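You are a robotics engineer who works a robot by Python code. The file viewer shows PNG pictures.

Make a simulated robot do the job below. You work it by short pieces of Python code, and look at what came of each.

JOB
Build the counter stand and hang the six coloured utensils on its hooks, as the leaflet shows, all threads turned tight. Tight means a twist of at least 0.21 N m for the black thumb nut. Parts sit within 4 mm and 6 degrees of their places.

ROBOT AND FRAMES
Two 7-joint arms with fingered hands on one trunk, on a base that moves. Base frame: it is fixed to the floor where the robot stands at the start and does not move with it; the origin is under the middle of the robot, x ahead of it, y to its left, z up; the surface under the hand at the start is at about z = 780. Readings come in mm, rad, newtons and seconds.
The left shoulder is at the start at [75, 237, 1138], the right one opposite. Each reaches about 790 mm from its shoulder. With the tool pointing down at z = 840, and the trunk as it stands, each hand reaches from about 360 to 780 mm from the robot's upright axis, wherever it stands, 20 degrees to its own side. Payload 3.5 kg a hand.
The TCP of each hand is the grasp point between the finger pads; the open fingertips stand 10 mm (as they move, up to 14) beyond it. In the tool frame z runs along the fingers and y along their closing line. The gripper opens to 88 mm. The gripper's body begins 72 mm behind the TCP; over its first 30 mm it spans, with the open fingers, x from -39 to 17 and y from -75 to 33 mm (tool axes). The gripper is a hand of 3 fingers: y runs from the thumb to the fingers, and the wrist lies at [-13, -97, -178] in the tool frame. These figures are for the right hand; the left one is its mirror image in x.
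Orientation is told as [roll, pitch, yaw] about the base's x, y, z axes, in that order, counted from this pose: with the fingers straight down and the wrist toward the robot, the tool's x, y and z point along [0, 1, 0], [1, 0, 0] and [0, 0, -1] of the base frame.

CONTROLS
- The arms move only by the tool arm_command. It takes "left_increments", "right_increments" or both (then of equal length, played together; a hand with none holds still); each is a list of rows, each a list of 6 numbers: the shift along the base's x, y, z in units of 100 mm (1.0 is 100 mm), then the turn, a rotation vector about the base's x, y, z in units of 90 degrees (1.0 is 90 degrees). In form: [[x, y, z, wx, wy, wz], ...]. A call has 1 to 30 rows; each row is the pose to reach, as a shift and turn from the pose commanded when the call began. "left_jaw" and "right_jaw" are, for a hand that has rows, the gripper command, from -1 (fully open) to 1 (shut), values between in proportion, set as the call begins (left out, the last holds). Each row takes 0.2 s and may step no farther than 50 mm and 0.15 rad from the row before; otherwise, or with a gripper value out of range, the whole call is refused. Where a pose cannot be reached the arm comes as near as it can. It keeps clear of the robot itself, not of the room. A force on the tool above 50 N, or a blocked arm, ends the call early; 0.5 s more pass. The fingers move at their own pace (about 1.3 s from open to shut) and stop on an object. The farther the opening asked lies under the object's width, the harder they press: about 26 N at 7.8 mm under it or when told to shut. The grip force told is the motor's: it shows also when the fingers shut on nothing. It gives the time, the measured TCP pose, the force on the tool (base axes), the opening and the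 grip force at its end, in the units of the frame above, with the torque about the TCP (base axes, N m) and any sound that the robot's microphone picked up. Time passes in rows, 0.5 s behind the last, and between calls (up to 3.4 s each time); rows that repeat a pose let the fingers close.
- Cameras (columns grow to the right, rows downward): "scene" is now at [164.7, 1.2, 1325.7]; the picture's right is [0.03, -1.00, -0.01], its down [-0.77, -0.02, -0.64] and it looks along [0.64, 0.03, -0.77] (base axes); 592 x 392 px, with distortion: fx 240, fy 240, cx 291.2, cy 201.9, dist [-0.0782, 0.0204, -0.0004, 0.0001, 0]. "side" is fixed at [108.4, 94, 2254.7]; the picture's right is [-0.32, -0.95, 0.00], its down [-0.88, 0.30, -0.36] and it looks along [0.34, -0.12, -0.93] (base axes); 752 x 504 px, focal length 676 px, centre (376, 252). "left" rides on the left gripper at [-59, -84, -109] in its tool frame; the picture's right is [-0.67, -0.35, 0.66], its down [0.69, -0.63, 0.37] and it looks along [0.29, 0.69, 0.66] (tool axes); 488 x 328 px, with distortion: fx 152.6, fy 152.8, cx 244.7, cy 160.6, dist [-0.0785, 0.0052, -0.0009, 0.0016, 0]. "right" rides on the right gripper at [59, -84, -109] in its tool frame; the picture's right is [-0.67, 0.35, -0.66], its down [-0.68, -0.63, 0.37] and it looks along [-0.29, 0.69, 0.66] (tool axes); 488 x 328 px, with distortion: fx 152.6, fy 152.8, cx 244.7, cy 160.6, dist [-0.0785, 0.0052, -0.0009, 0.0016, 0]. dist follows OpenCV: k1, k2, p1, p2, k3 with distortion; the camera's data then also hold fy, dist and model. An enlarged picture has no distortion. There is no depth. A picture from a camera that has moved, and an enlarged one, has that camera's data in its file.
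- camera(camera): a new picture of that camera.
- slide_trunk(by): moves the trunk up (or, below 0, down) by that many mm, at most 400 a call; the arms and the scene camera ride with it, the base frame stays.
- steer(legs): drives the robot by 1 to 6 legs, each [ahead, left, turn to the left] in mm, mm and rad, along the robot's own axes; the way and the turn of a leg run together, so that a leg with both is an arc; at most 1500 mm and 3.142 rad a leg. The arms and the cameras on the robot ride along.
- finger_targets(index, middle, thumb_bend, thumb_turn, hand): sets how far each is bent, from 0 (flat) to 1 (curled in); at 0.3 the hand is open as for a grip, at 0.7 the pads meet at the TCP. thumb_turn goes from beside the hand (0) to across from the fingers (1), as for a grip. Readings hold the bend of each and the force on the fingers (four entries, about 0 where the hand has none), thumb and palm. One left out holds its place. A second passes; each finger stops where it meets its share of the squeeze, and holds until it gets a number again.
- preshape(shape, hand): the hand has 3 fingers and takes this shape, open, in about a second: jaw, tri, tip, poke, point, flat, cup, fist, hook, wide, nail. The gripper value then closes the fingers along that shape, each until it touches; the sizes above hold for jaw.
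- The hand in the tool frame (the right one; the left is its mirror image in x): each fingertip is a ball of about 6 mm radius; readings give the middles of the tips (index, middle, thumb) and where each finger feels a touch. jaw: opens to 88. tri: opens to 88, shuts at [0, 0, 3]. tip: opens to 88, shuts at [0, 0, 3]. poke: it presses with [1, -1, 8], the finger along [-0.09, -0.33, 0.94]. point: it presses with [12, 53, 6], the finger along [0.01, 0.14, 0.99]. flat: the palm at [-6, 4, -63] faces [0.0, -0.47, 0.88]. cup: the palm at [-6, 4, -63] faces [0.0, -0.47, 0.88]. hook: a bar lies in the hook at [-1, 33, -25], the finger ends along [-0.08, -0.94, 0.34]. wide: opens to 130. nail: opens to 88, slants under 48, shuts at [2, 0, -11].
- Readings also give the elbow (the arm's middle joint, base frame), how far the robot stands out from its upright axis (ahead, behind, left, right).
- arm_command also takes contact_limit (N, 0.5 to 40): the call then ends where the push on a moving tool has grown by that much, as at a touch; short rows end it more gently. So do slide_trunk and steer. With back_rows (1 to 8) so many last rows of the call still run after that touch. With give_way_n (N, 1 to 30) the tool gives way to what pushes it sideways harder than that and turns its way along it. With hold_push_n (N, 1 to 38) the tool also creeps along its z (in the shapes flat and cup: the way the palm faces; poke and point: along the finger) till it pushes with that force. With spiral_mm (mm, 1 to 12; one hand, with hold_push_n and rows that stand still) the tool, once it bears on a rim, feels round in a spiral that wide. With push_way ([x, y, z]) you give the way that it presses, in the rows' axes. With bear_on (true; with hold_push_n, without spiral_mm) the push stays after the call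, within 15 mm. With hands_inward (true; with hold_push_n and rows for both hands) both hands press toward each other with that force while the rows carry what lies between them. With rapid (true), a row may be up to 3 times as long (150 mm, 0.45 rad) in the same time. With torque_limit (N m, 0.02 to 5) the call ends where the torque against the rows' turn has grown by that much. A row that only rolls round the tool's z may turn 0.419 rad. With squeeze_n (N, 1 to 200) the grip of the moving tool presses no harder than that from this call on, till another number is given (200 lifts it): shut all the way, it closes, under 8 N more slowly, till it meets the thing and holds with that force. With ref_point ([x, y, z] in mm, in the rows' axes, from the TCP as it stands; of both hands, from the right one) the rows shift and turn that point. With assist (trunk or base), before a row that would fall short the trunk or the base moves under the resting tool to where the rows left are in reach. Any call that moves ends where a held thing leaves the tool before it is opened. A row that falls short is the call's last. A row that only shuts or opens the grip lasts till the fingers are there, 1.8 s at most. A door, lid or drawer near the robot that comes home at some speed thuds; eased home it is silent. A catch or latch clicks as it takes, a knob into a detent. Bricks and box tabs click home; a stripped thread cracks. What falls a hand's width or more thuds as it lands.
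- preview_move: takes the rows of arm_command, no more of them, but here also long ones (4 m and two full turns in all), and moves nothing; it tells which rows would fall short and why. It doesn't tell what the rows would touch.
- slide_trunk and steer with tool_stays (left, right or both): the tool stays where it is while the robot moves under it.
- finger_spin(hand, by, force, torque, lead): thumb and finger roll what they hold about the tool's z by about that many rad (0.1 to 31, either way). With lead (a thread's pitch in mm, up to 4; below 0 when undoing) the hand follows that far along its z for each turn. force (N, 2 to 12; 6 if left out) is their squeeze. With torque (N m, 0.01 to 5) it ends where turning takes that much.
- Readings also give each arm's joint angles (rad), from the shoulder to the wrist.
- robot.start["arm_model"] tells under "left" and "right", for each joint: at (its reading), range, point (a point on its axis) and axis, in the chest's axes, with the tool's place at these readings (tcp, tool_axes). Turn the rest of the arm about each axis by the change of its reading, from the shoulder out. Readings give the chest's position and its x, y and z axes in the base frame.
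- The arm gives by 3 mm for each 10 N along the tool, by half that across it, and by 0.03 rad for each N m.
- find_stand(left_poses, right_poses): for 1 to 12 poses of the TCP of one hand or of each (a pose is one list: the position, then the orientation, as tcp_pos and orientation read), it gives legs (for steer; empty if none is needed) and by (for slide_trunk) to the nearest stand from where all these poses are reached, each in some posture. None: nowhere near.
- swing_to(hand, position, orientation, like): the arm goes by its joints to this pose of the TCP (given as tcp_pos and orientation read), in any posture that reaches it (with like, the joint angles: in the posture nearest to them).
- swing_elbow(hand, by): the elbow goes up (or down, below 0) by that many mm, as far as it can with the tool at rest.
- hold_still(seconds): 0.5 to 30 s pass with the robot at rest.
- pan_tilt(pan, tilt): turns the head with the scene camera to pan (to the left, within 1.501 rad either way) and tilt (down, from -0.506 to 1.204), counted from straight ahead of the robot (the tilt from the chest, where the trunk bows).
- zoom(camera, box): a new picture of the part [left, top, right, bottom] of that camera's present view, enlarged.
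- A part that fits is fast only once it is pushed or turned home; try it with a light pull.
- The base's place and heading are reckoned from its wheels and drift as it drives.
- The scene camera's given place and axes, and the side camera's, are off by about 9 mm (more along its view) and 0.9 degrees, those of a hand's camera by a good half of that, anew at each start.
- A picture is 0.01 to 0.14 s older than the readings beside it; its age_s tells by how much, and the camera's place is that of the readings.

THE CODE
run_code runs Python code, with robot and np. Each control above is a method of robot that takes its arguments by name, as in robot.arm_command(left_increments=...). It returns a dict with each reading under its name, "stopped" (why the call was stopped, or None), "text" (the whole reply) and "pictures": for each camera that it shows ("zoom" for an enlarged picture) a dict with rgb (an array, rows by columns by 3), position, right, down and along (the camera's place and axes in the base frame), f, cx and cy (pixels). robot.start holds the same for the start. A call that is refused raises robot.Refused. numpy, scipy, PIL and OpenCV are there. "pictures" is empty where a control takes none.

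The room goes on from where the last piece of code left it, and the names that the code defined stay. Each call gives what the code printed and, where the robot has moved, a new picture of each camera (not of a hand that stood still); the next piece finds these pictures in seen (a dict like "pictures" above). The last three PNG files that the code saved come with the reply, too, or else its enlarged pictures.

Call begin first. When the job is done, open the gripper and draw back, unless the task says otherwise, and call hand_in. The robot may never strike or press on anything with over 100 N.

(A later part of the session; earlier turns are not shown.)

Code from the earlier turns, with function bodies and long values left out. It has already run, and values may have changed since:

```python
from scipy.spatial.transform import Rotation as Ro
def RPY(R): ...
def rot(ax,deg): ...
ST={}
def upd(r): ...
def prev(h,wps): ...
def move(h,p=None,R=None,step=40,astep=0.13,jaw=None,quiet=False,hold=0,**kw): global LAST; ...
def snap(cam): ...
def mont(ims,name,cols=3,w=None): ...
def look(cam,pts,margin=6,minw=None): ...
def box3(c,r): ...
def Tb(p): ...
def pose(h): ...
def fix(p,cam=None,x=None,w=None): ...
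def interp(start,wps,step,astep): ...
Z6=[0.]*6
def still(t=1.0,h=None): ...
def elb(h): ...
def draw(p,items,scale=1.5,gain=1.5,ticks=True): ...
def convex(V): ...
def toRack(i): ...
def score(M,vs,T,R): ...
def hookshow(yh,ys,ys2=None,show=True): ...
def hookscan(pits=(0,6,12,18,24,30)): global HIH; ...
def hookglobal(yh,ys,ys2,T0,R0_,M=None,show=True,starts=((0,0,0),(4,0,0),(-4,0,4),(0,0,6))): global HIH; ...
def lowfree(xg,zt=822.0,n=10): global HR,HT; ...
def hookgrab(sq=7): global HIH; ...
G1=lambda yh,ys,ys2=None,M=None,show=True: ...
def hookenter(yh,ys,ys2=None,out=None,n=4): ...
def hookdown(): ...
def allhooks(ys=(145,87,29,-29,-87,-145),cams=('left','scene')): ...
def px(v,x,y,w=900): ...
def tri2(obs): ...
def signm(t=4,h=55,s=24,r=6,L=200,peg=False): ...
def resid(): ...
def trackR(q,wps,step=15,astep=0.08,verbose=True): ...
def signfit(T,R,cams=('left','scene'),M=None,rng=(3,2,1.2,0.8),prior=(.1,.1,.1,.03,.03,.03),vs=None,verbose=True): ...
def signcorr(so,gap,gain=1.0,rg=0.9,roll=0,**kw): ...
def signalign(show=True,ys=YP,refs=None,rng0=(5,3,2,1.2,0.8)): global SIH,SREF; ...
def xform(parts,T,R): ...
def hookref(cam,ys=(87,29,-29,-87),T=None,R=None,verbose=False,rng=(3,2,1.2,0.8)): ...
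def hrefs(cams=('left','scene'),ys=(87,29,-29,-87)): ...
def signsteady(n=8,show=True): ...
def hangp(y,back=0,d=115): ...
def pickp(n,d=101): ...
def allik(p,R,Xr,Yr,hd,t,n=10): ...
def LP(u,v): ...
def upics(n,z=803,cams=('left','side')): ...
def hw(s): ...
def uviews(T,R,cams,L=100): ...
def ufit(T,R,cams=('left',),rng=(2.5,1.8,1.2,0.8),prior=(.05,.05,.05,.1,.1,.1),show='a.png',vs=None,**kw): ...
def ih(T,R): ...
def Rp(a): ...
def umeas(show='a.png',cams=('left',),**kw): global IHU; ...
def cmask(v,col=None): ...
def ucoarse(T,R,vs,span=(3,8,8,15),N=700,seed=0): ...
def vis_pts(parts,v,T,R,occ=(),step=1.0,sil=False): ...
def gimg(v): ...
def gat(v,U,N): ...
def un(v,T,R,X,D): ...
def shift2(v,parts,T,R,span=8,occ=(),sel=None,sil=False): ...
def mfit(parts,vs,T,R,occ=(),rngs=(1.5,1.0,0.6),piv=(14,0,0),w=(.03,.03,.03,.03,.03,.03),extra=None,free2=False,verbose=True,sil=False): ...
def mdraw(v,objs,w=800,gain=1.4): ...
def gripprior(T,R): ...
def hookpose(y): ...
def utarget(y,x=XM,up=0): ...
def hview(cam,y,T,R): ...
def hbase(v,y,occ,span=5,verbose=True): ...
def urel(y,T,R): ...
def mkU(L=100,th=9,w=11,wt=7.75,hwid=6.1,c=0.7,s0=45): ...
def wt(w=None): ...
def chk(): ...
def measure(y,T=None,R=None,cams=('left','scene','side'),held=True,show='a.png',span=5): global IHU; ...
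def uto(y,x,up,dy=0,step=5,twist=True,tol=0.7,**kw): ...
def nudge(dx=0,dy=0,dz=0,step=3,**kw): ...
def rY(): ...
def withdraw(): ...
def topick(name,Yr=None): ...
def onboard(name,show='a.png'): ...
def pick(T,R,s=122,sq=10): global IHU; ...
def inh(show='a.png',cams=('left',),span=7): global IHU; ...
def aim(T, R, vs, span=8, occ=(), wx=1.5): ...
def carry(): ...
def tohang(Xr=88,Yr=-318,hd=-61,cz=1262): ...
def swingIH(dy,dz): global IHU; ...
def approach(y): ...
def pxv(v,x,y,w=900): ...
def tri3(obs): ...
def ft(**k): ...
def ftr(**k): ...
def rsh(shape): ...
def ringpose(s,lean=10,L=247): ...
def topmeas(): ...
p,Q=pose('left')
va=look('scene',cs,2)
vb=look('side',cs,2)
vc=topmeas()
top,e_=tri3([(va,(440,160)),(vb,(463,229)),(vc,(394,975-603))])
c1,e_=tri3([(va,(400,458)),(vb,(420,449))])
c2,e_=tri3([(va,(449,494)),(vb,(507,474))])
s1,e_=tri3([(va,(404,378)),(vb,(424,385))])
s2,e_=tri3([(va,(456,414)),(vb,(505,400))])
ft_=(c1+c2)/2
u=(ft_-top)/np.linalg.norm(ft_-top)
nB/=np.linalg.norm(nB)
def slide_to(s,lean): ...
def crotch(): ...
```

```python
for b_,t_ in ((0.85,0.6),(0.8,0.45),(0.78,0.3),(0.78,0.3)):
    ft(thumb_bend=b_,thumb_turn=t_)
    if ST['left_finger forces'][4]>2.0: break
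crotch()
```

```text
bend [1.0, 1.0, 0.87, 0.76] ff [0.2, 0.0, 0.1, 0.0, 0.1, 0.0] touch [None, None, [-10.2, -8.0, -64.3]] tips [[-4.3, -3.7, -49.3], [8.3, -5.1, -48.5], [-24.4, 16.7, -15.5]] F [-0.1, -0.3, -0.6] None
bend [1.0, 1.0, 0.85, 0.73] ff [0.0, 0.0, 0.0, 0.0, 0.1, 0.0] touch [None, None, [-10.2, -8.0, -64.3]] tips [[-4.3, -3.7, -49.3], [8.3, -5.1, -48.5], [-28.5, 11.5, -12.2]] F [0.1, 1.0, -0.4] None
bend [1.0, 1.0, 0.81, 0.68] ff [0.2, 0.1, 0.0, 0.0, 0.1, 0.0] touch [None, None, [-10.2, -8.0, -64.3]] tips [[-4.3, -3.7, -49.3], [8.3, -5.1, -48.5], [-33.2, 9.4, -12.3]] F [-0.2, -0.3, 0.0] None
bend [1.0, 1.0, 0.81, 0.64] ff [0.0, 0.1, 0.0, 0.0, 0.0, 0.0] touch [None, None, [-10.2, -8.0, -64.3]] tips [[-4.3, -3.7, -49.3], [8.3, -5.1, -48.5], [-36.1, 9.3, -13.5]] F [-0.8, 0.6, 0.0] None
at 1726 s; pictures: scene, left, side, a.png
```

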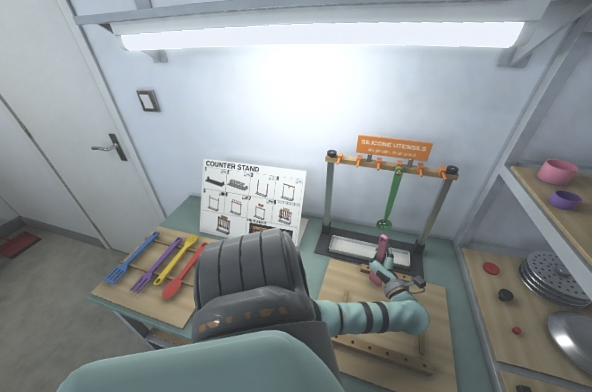

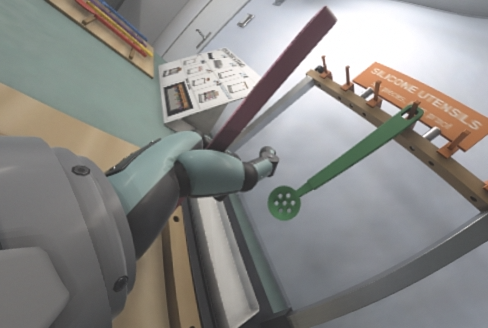

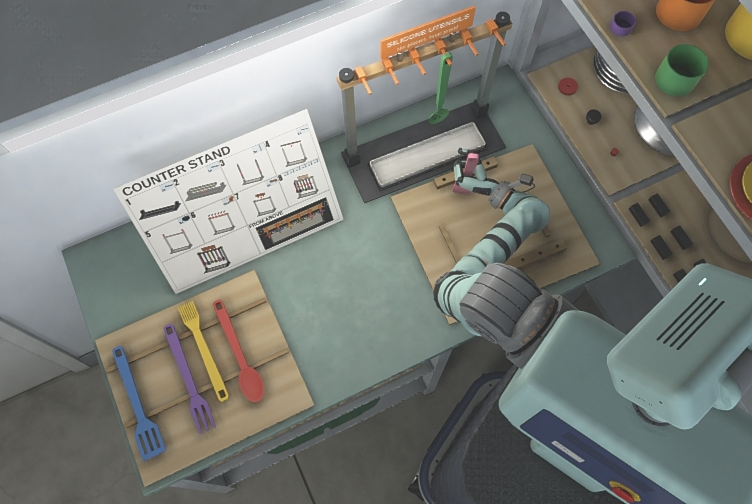

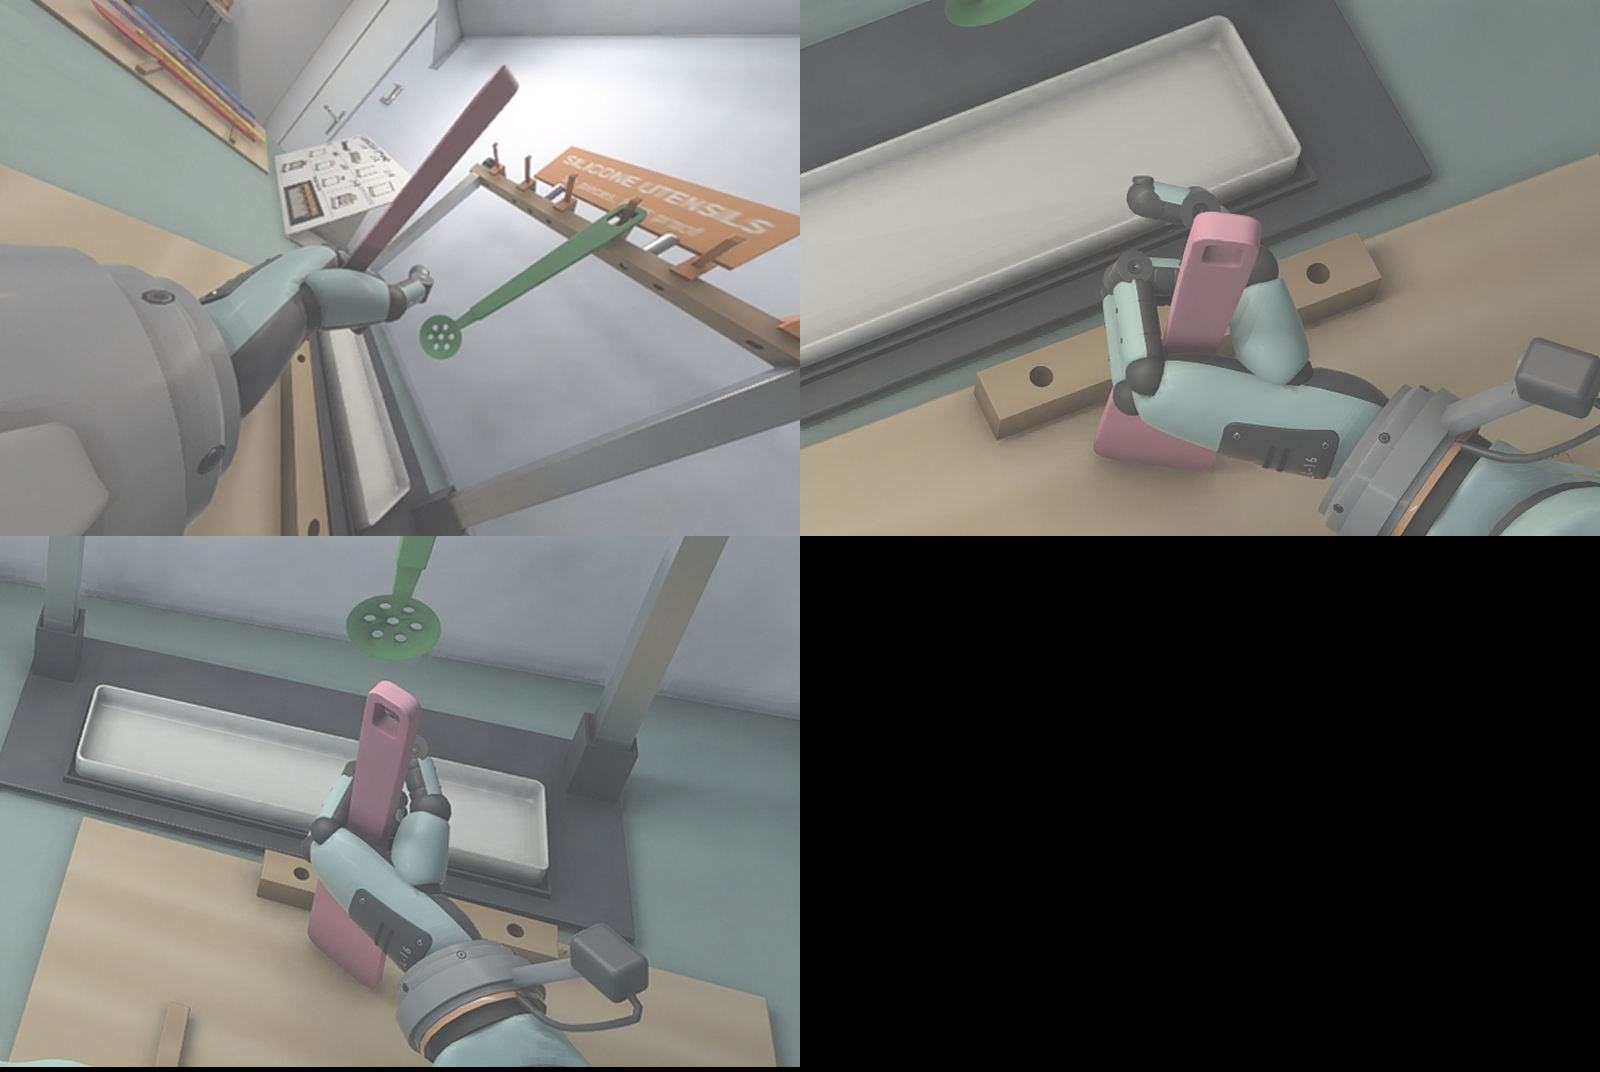

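```python
for k in range(8):
    ft(thumb_bend=0.78,thumb_turn=0.1)
    if ST['left_finger forces'][4]>2.0: break
crotch()
```

```text
bend [1.0, 1.0, 0.82, 0.6] ff [0.0, 0.1, 0.0, 0.0, 0.0, 0.0] touch [None, None, [-10.2, -8.0, -64.3]] tips [[-4.3, -3.7, -49.3], [8.3, -5.1, -48.5], [-39.1, 9.4, -15.3]] F [0.3, 0.4, 1.3] None
bend [1.0, 1.0, 0.81, 0.56] ff [0.1, 0.1, 0.1, 0.0, 0.0, 0.1] touch [None, None, [-10.2, -8.0, -64.3]] tips [[-4.3, -3.7, -49.3], [8.3, -5.1, -48.5], [-40.2, 10.2, -17.2]] F [-0.3, 0.8, 0.5] None
bend [1.0, 1.0, 0.8, 0.52] ff [0.1, 0.0, 0.1, 0.0, 0.1, 0.0] touch [None, None, [-10.2, -8.0, -64.3]] tips [[-4.3, -3.7, -49.3], [8.3, -5.1, -48.5], [-44.6, 10.8, -19.4]] F [-0.1, 0.2, -0.2] None
bend [1.0, 1.0, 0.79, 0.47] ff [0.1, 0.0, 0.0, 0.0, 0.0, 0.0] touch [None, None, [-10.2, -8.0, -64.3]] tips [[-4.3, -3.7, -49.3], [8.3, -5.1, -48.5], [-45.8, 12.2, -20.8]] F [-0.3, 0.0, -0.3] None
bend [1.0, 1.0, 0.8, 0.32] ff [0.2, 0.0, 0.0, 0.0, 0.0, 0.1] touch [None, None, [-10.2, -8.0, -64.3]] tips [[-4.3, -3.7, -49.3], [8.3, -5.1, -48.5], [-50.0, 12.7, -23.8]] F [-0.6, 0.1, 0.0] None
bend [1.0, 1.0, 0.84, 0.11] ff [0.2, 0.0, 0.0, 0.0, 0.1, 0.1] touch [None, None, [-10.2, -8.0, -64.3]] tips [[-4.3, -3.7, -49.3], [8.3, -5.1, -48.5], [-61.0, 19.5, -41.0]] F [-0.6, -1.1, -1.2] None
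bend [1.0, 1.0, 0.84, 0.12] ff [0.1, 0.0, 0.1, 0.0, 0.2, 0.1] touch [None, None, [-10.2, -8.0, -64.3]] tips [[-4.3, -3.7, -49.3], [8.3, -5.1, -48.5], [-61.0, 19.5, -41.0]] F [-0.4, 0.6, -0.7] None
bend [1.0, 1.0, 0.84, 0.12] ff [0.1, 0.0, 0.1, 0.0, 0.0, 0.1] touch [None, None, [-10.2, -8.0, -64.3]] tips [[-4.3, -3.7, -49.3], [8.3, -5.1, -48.5], [-61.0, 19.5, -41.0]] F [-0.7, -0.5, -0.1] None
at 1734 s; pictures: scene, left, side, a.png
```

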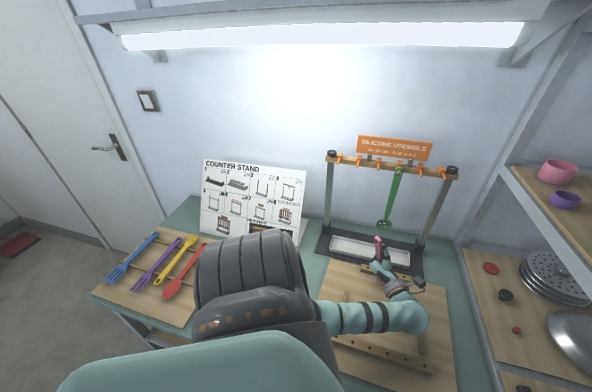

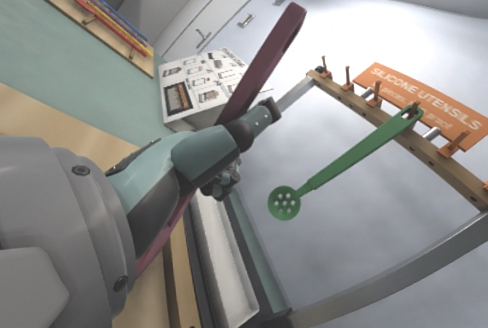

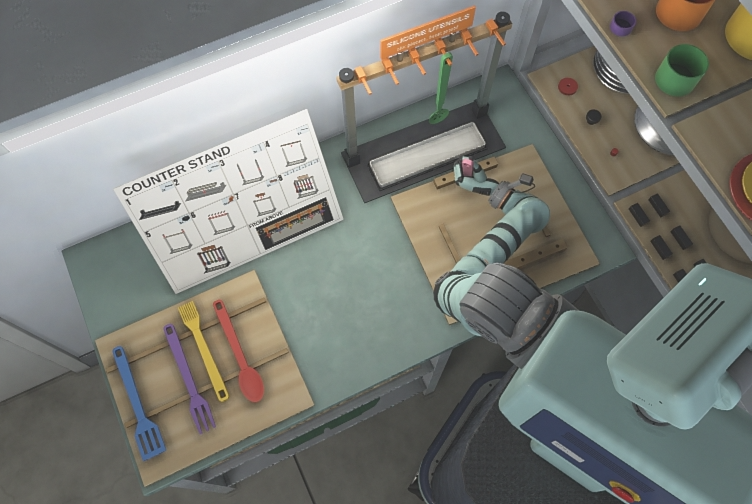

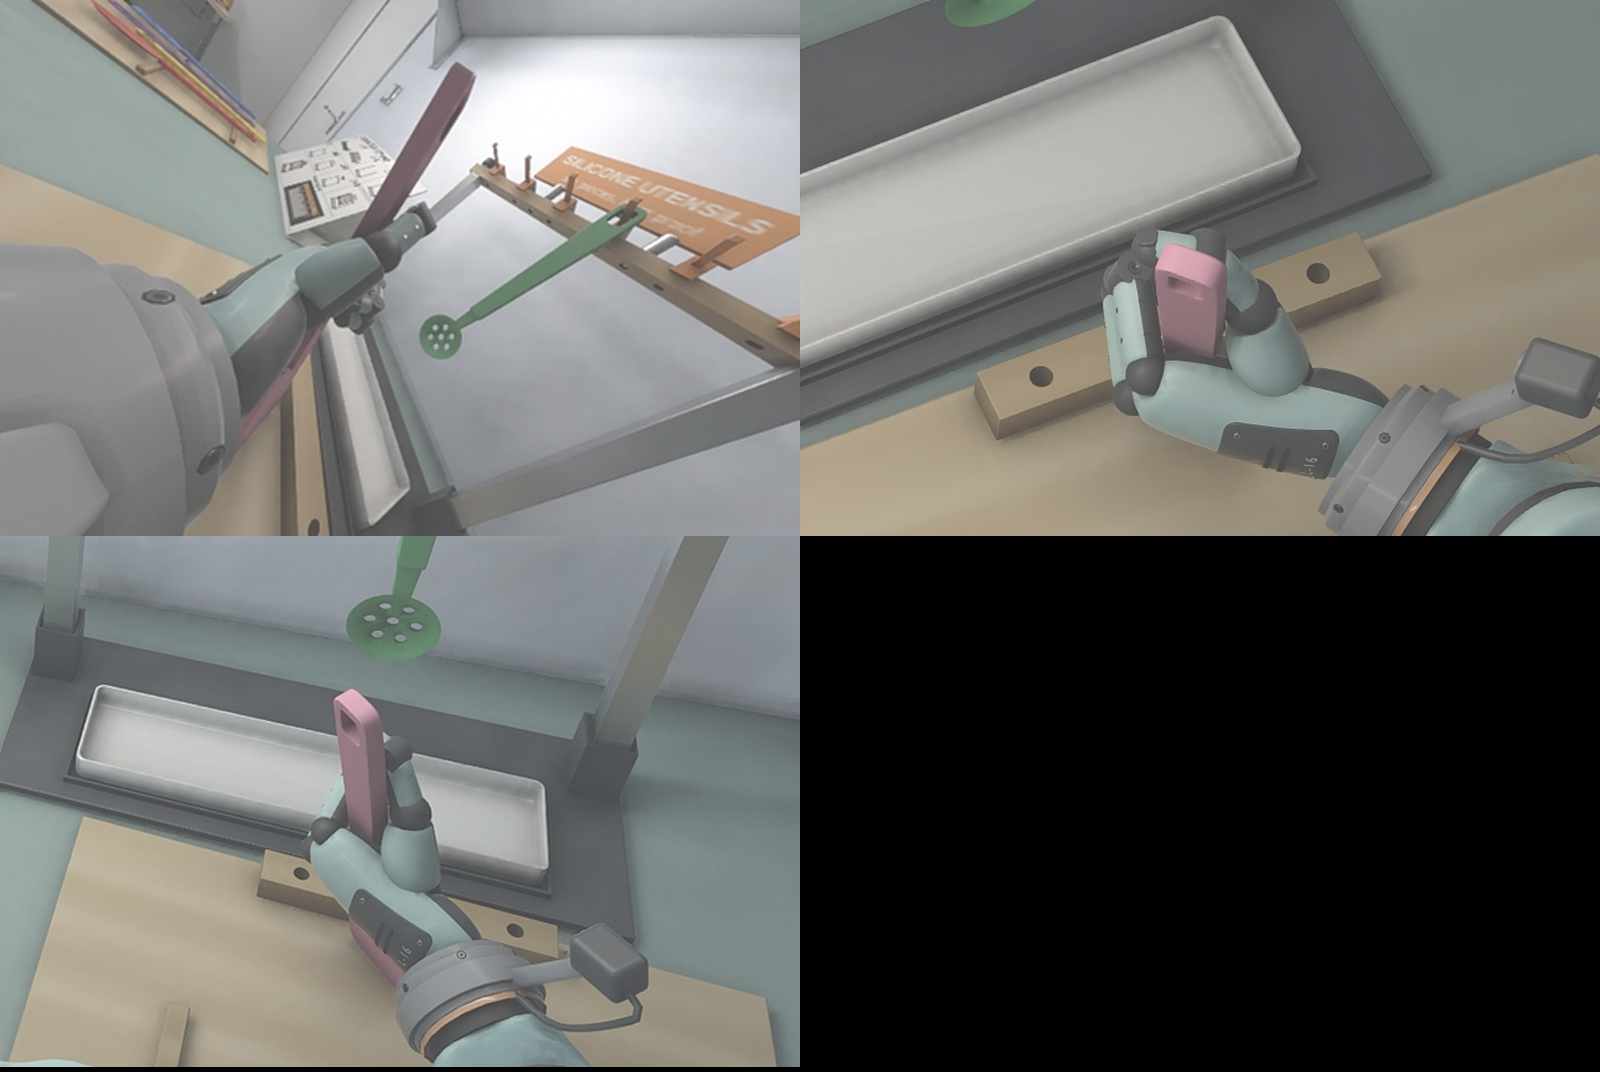

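```python
def st_(r=None): print('bend',ST['left_bend'],'ff',ST['left_finger forces'],'touch',ST['left_touch'],'tips',ST['left_fingertips'],'F',ST['left_wrist_force'],'grip',ST['left_grip_force'],ST['stopped'])
upd(robot.preshape(shape='hook',hand='left')); st_()
crotch()
```

```text
bend [0.57, 0.5, 0.74, 0.18] ff [0.3, 0.1, 0.1, 0.1, 3.5, 3.7] touch [None, None, [-20.8, 8.2, -59.3]] tips [[-6.5, 29.1, -12.7], [9.4, 32.5, -6.1], [-45.4, 38.6, -34.3]] F [0.7, 0.8, -1.3] grip 0.0 None
at 1736 s; pictures: scene, left, side, a.png
```

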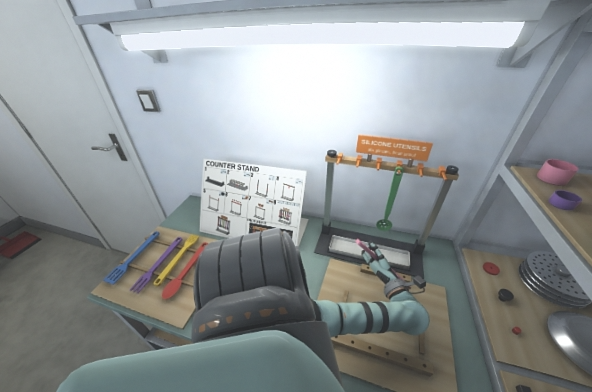

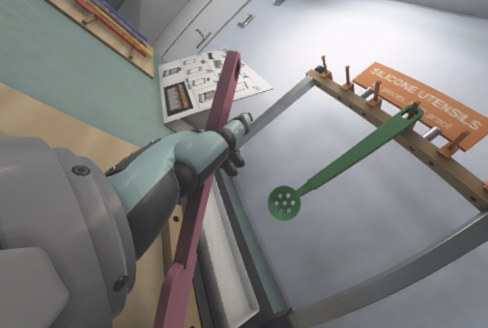

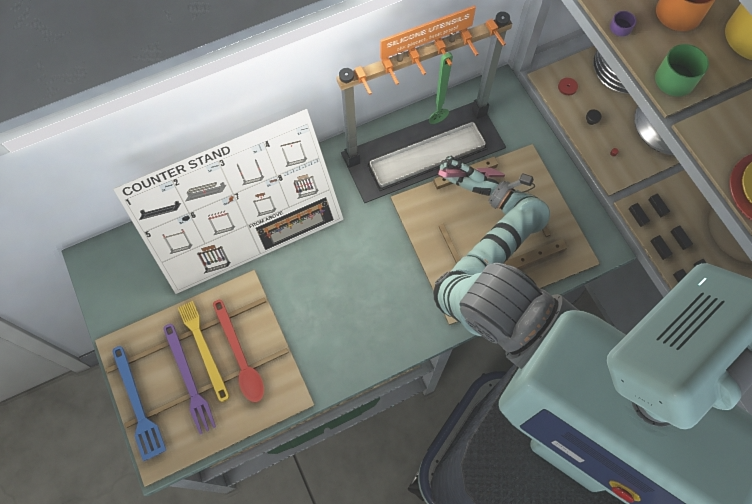

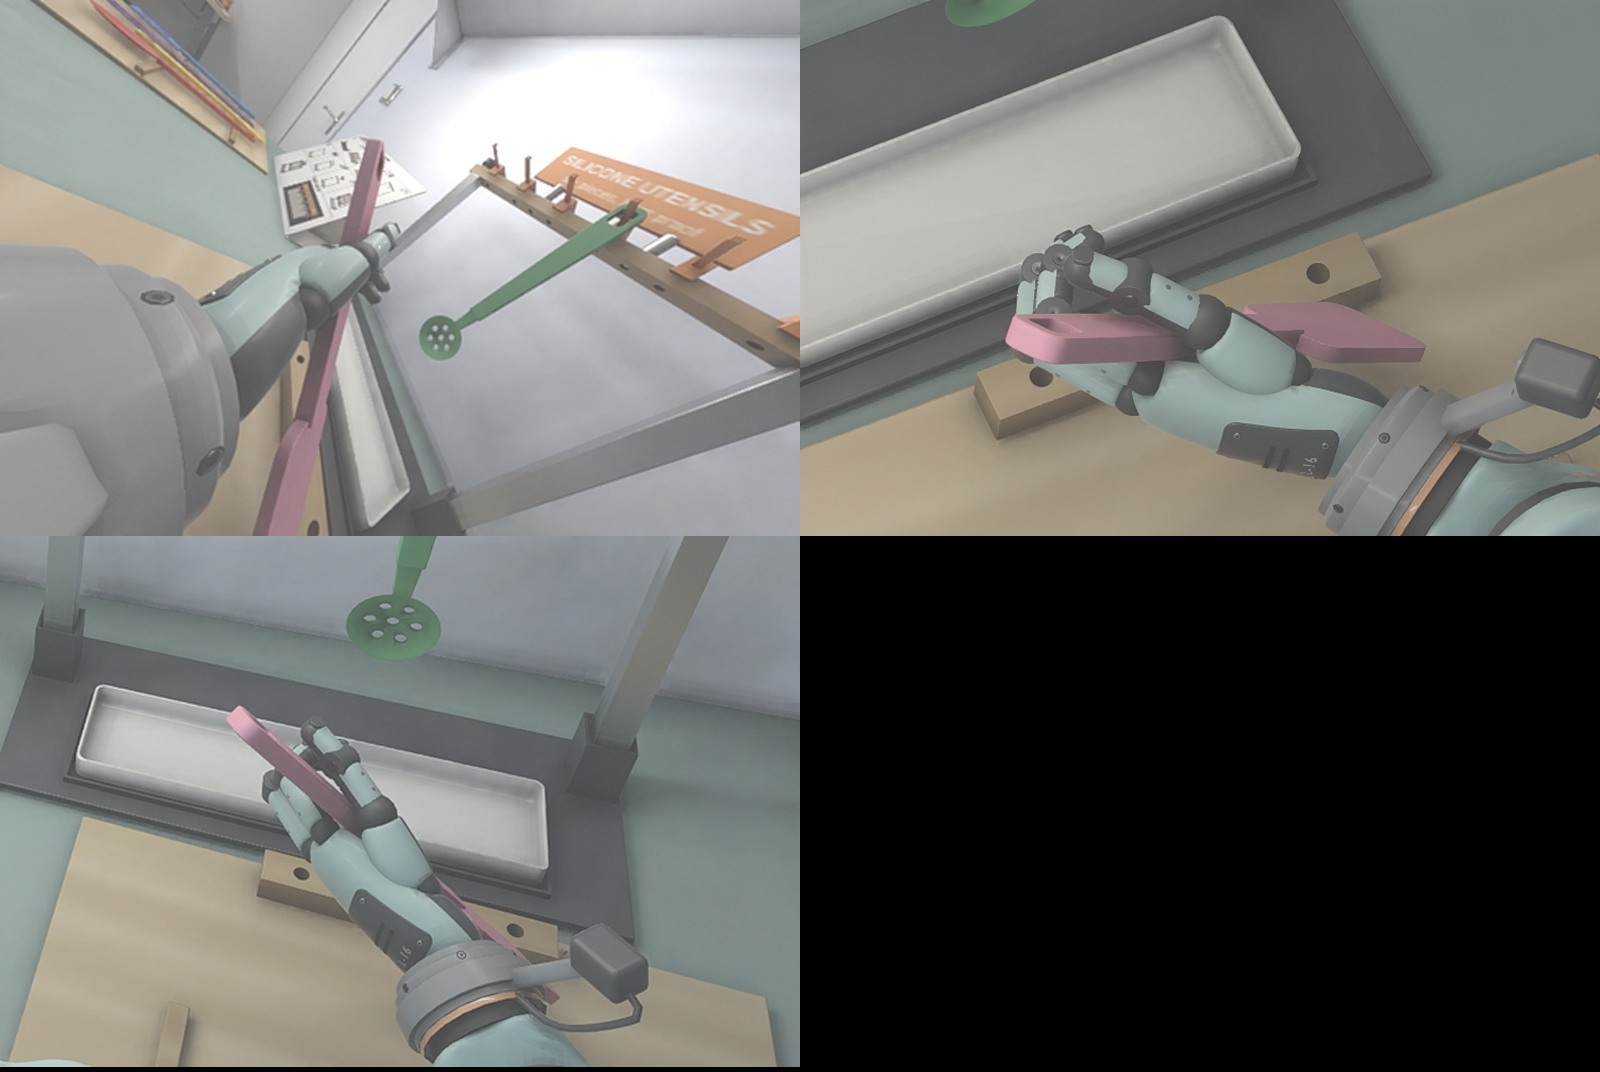

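```python
for k in range(3):
    upd(robot.arm_command(left_increments=[Z6]*10,left_jaw=1,squeeze_n=14)); st_()
    if min(ST['left_finger forces'][:2])>2: break
still(1.0,'left')
crotch()
```

```text
bend [0.76, 0.95, 0.75, 0.13] ff [1.2, 2.4, 0.1, 0.0, 5.8, 6.6] touch [[-12.2, 28.5, -49.8], [6.9, -1.9, -46.7], [-21.1, 7.8, -59.4]] tips [[-6.7, 13.5, -21.8], [8.8, 1.9, -42.2], [-42.1, 39.5, -34.3]] F [-0.1, 0.3, -0.3] grip 9.8 None
bend [0.84, 0.97, 0.75, 0.14] ff [12.5, 3.3, 0.0, 0.1, 11.2, 3.9] touch [[-16.3, 26.9, -48.3], [7.4, -4.9, -48.7], [-23.0, 7.1, -61.4]] tips [[-6.9, 8.9, -32.9], [9.2, 0.3, -45.0], [-46.8, 37.2, -34.1]] F [0.0, -0.2, 0.0] grip 9.3 None
left meanF [0.09, -0.14, 0.27] F [0.1, -0.3, 0.3] T [0.01, -0.05, 0.0] ff [0.8, 2.7, 0.1, 0.0, 6.3, 8.2] touch [[-11.1, 23.8, -49.3], [5.9, -5.0, -50.0], [-21.6, 8.1, -60.8]]
at 1742 s; pictures: scene, left, side, a.png
```

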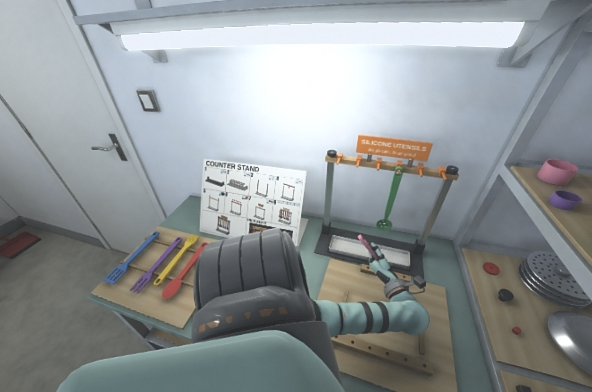

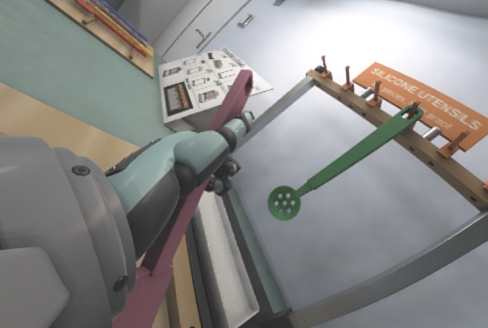

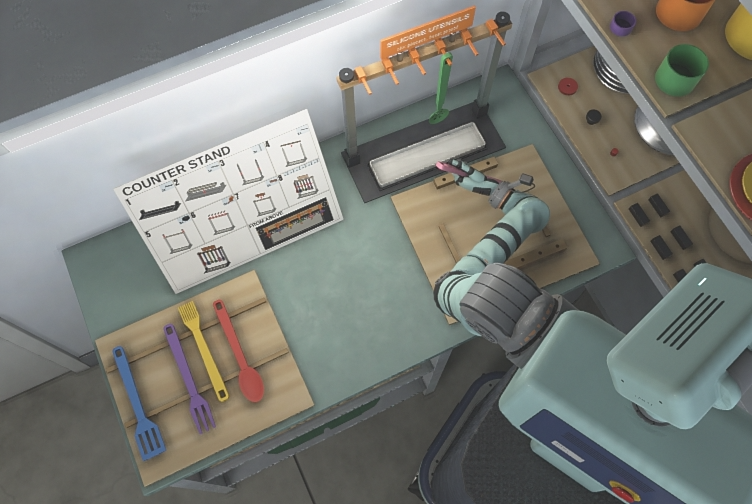

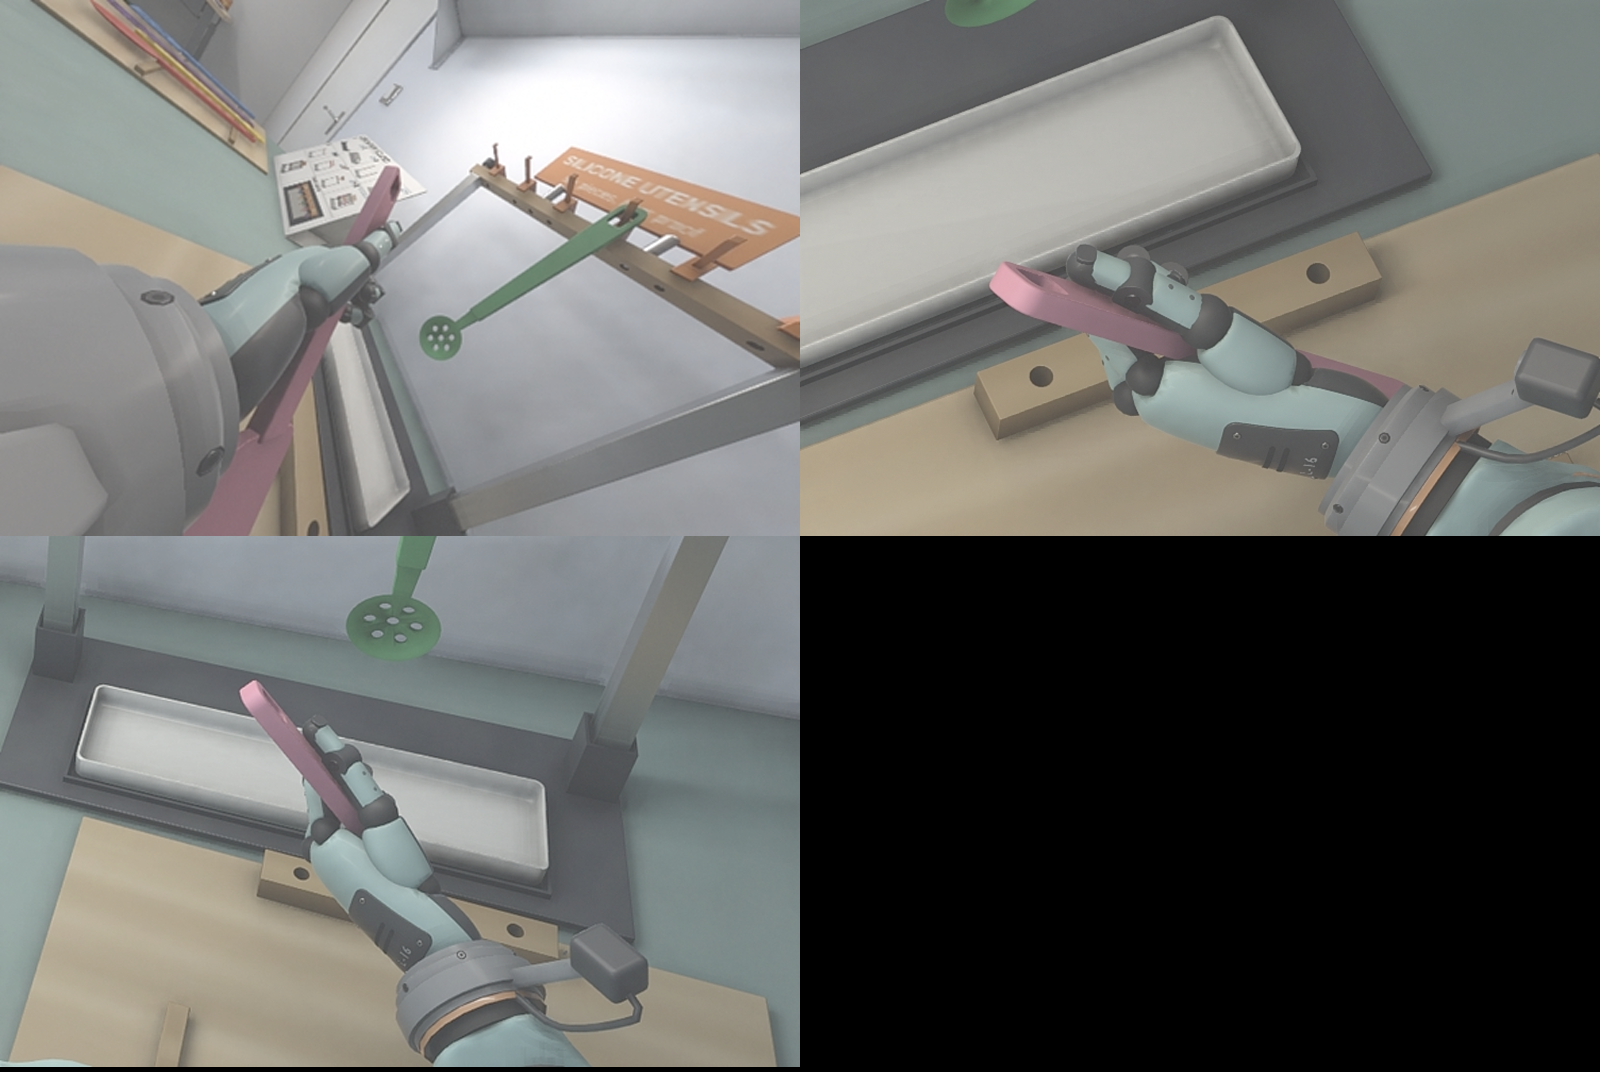

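```python
def pinkviews():
    p,Q=pose('left'); cs=[p+Q@[x,y,z] for x in(-100,140) for y in(-110,90) for z in(-110,-20)]
    return look('scene',cs,1),look('side',cs,1),fix(snap('left'),'left')
v0=topmeas()
p,Q=pose('left'); move('left',p+[0,0,15],Q,step=3); still(1.5,'left'); st_()
va,vb,vc=pinkviews()
mont([draw(v,[],scale=900/v['rgb'].shape[1],gain=1.5) for v in(va,vb,vc)],'a.png',2)
```

```text
left: p=[ 763.68 -332.9   936.3 ] rpy=[-96.09   3.15  87.16] F=[-0.4 -0.3 -0.7] T=[0.04, 0.0, -0.01] gap=2.2 grip=14.6 el=[ 440. -186.  977.] q=[0.15, 0.32, -0.14, 1.36, 1.18, 2.06, -0.45]
left meanF [-0.03, -0.22, -0.52] F [0.5, 0.4, -1.5] T [0.02, -0.04, 0.0] ff [10.1, 5.5, 0.0, 0.0, 9.2, 9.3] touch [[-12.0, 23.8, -48.7], [4.7, -6.0, -52.3], [-19.6, 3.9, -63.2]]
bend [0.94, 0.99, 0.75, 0.14] ff [10.1, 5.5, 0.0, 0.0, 9.2, 9.3] touch [[-12.0, 23.8, -48.7], [4.7, -6.0, -52.3], [-19.6, 3.9, -63.2]] tips [[-7.5, 4.7, -43.8], [8.5, 0.2, -47.5], [-43.6, 38.0, -33.5]] F [0.5, 0.4, -1.5] grip 14.6 None
at 1745 s; pictures: scene, left, side, a.png
```

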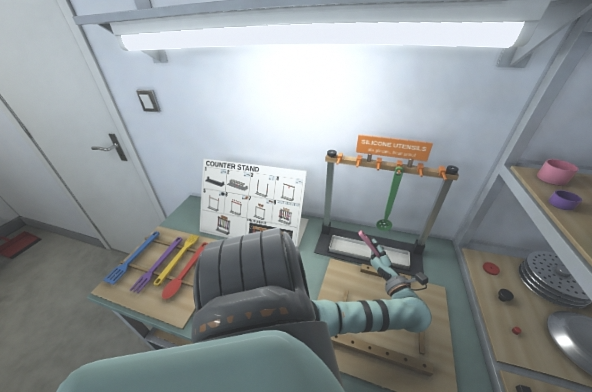

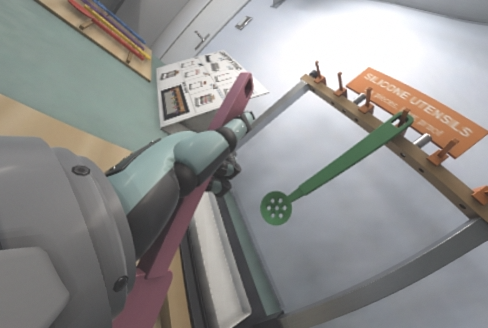

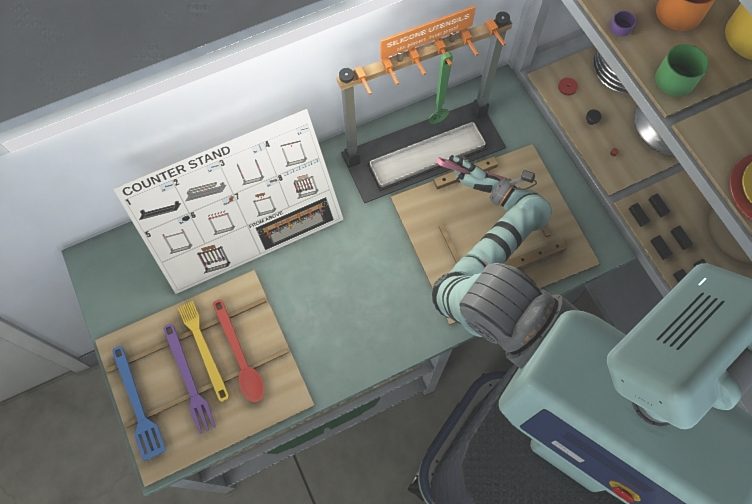

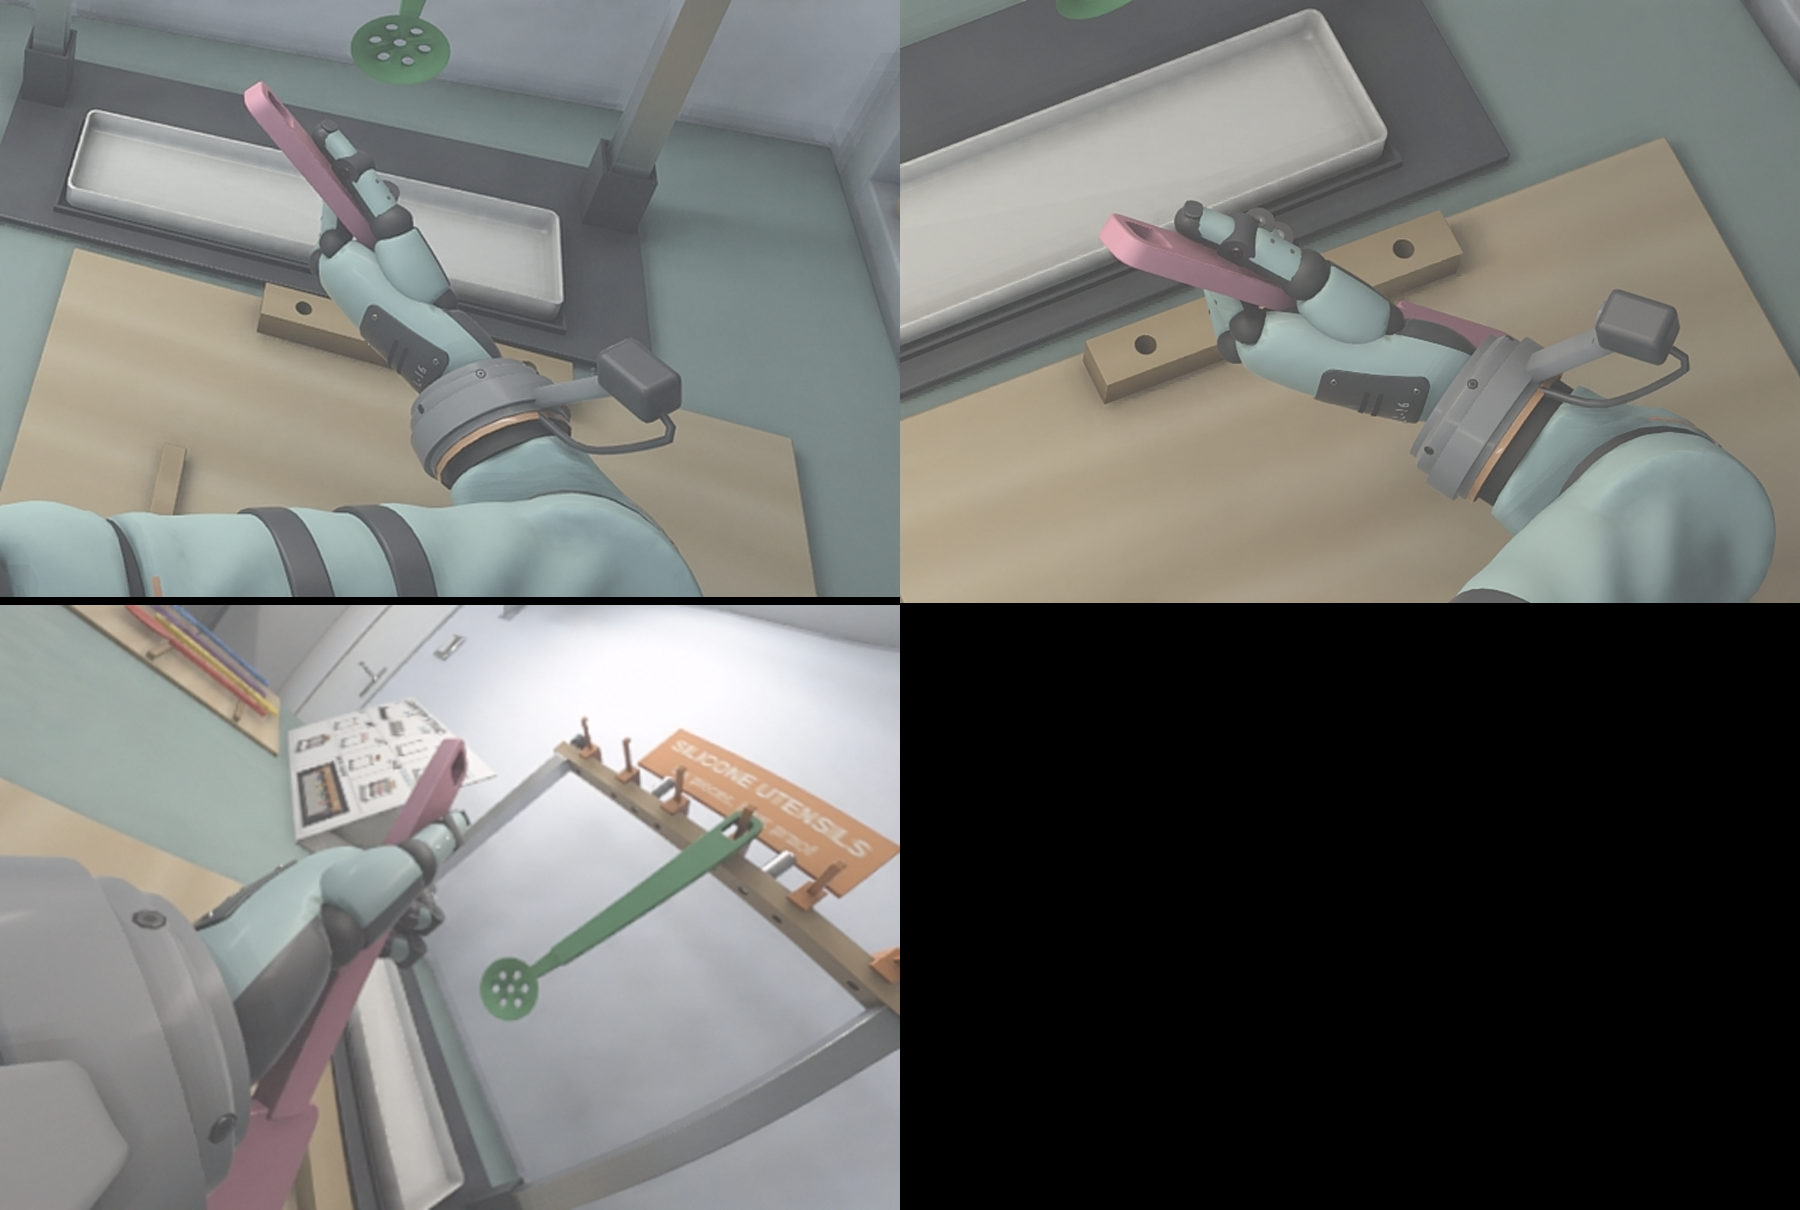

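```python
p,Q=pose('left')
top,e_=tri3([(va,(255,89)),(vb,(207,232))]); print(top,e_,Q.T@(top-p))
mid=p+Q@np.array([-5,6,-58.]); u=(mid-top); print(np.linalg.norm(u)); u/=np.linalg.norm(u)
PK=mkU(172,9,10.9,7.7,6.1,0.5)+[convex([[s,k*y,z] for s,y in[(172,17),(177,22),(242,22),(247,17)] for k in(1,-1) for z in(-3.5,3.5)])]
UM60=mkU(62,9,10.9,7.7,6.1,0.5)
vs=[look(c,[top+u*s+d for s in(-8,70) for d in box3(np.zeros(3),14)],2) for c in('left','scene','side')]
n0=Q@[0,-0.47,0.88]; n0-=u*(n0@u); n0/=np.linalg.norm(n0); Rg=np.c_[u,np.cross(n0,u),n0]
def escore(M,vs,T,R):
    t=0
    for v in vs:
        X,D=vis_pts(M,v,T,R,(),1.5); uu,n_,_=un(v,T,R,X,D); t+=np.sqrt(gat(v,uu[None],n_[None])).mean()
    return t
def cem(M,vs,T,R,sd,it=8,N=60,seed=0):
    rg=np.random.default_rng(seed); mu=np.zeros(6); sd=np.array(sd,float)
    mk=lambda x:(T+x[:3],R@Ro.from_rotvec(x[3:],degrees=True).as_matrix())
    for i in range(it):
        X=mu+sd*rg.standard_normal((N,6)); X[0]=mu; S=np.array([escore(M,vs,*mk(x)) for x in X]); E=X[np.argsort(-S)[:8]]; mu=E.mean(0); sd=0.6*E.std(0)+0.35*sd
    print(' cem',mu,escore(M,vs,*mk(mu))); return mk(mu)
T,R=cem(UM60,vs,top,Rg,[1.5,1.5,1.5,20,3,3])
T,R=mfit(UM60,vs,T,R,rngs=(2,1.4,1,0.7),free2=True); IHU=ih(T,R)
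mont([mdraw(v,[(UM60,T+v['off'],R,(255,255,0))]) for v in vs]+[mdraw(vc,[(PK,T,R,(255,255,0))])],'a.png',2)
```

```text
[ 722.87 -255.74  995.76] [1.3, 1.3] [-67.87  71.67 -37.6 ]
93.17145593862165
 cem [  -0.58    0.77   -0.5  -112.14   -0.59   -1.21] 4.273684435183191
 mfit ['150/359 0.21', '56/393 0.32', '74/408 0.32'] ('shifts', array([ 0.21,  0.05, -0.1 ,  0.46, -0.41, -0.29]))
 in hand: end [-68.87  72.04 -40.31] rot [-78.91  45.02 -29.23]  at grip [-23.85  21.63 -53.56]
at 1745 s; pictures: a.png
```

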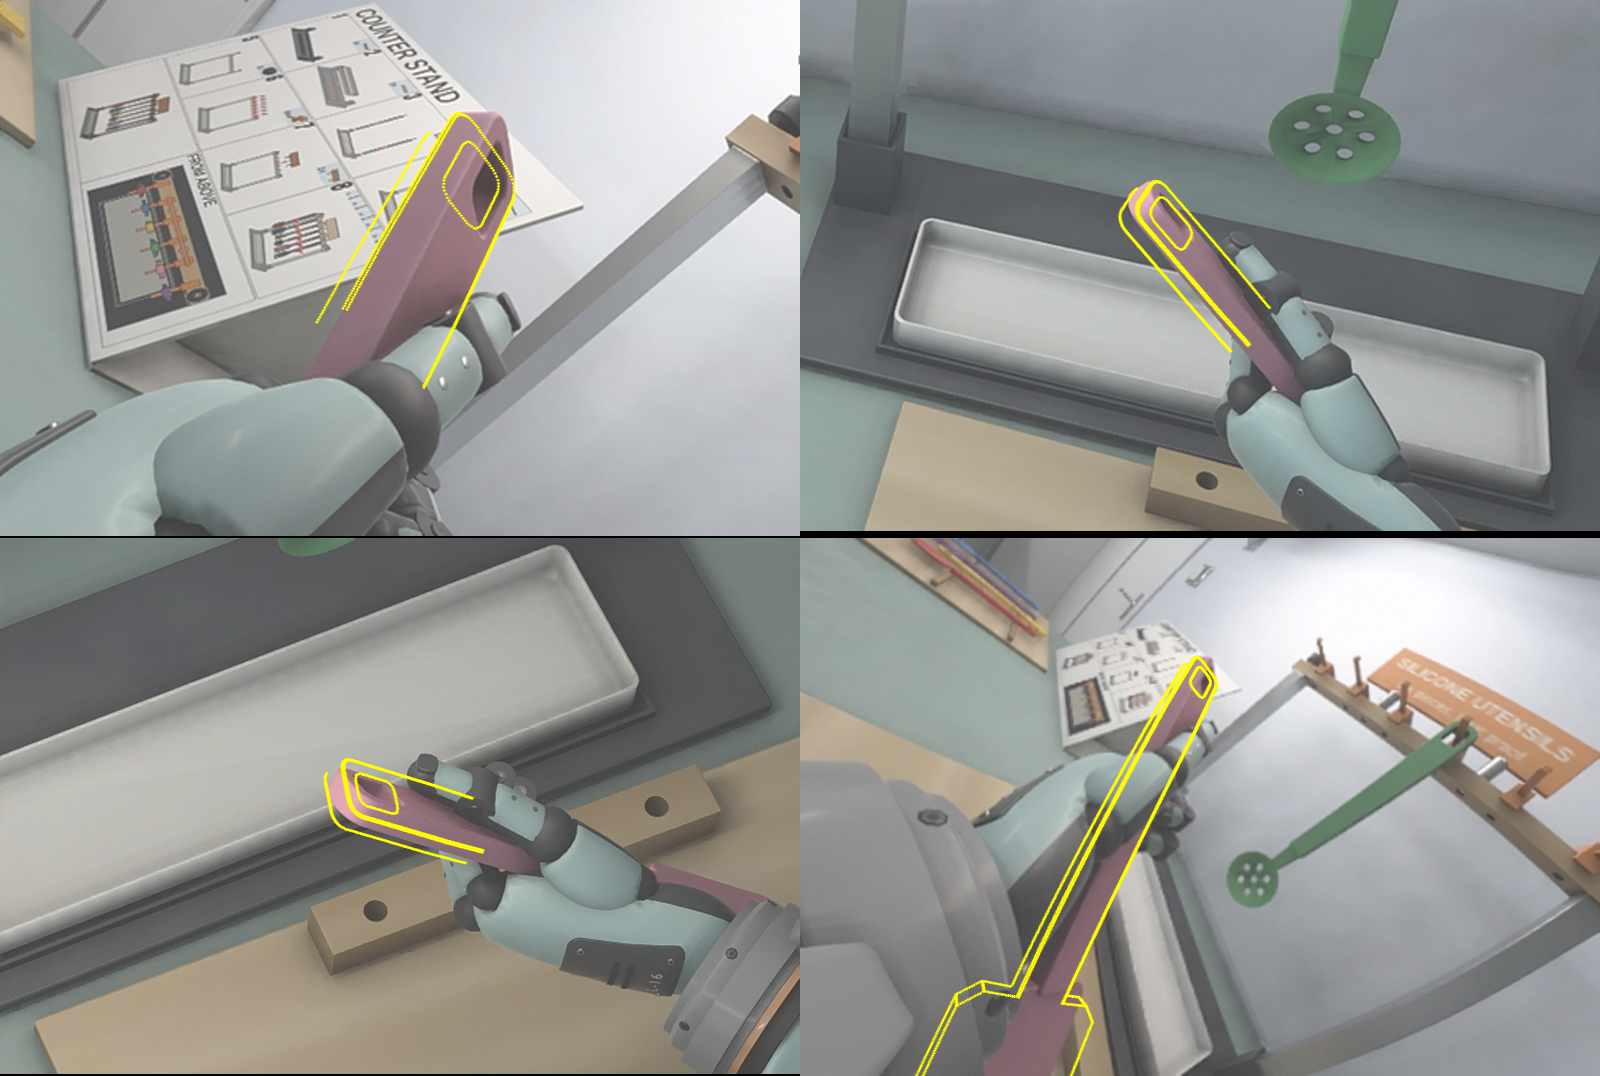

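```python
UM50=mkU(45.5,9,10.9,7.7,6.1,0.5)
out=[]
for tw in (-135,-150,-165,-180):
    T,R=cem(UM50,vs,top,Rg@rot('x',tw),[1.2,1.2,1.2,6,2,2],it=7); out.append((escore(UM50,vs,T,R),T,R))
_,T,R=max(out,key=lambda o:o[0])
T,R=mfit(UM60,vs,T,R,rngs=(1.5,1,0.7),free2=True)
mont([mdraw(v,[(UM60,T+v['off'],R,(255,255,0))]) for v in vs]+[mdraw(vc,[(PK,T,R,(255,255,0))])],'a.png',2)
R=R@rot('x',180); IHU=ih(T,R); print(IHU[1])
```

```text
cem [-0.68  0.19  0.7  -0.28  0.67 -2.18] 7.842163979380134
 cem [-1.08  0.2   0.11 10.88  0.87 -2.55] 7.591212399305759
 cem [-1.88 -0.06  0.33 20.93 -0.01 -5.64] 7.313148496466027
 cem [ 0.44 -1.98  0.92 -6.97  2.5   0.57] 6.329746142236595
 mfit ['152/356 0.25', '148/404 0.29', '111/408 0.29'] ('shifts', array([ 0.25,  2.51, -1.35, -0.12, -2.91, -0.71]))
 in hand: end [-71.15  69.84 -40.82] rot [ 62.97 -16.14 -47.13]  at grip [-22.77  19.35 -53.95]
[[ 0.68  0.45 -0.58]
 [-0.71  0.2  -0.67]
 [-0.18  0.87  0.46]]
at 1745 s; pictures: a.png
```

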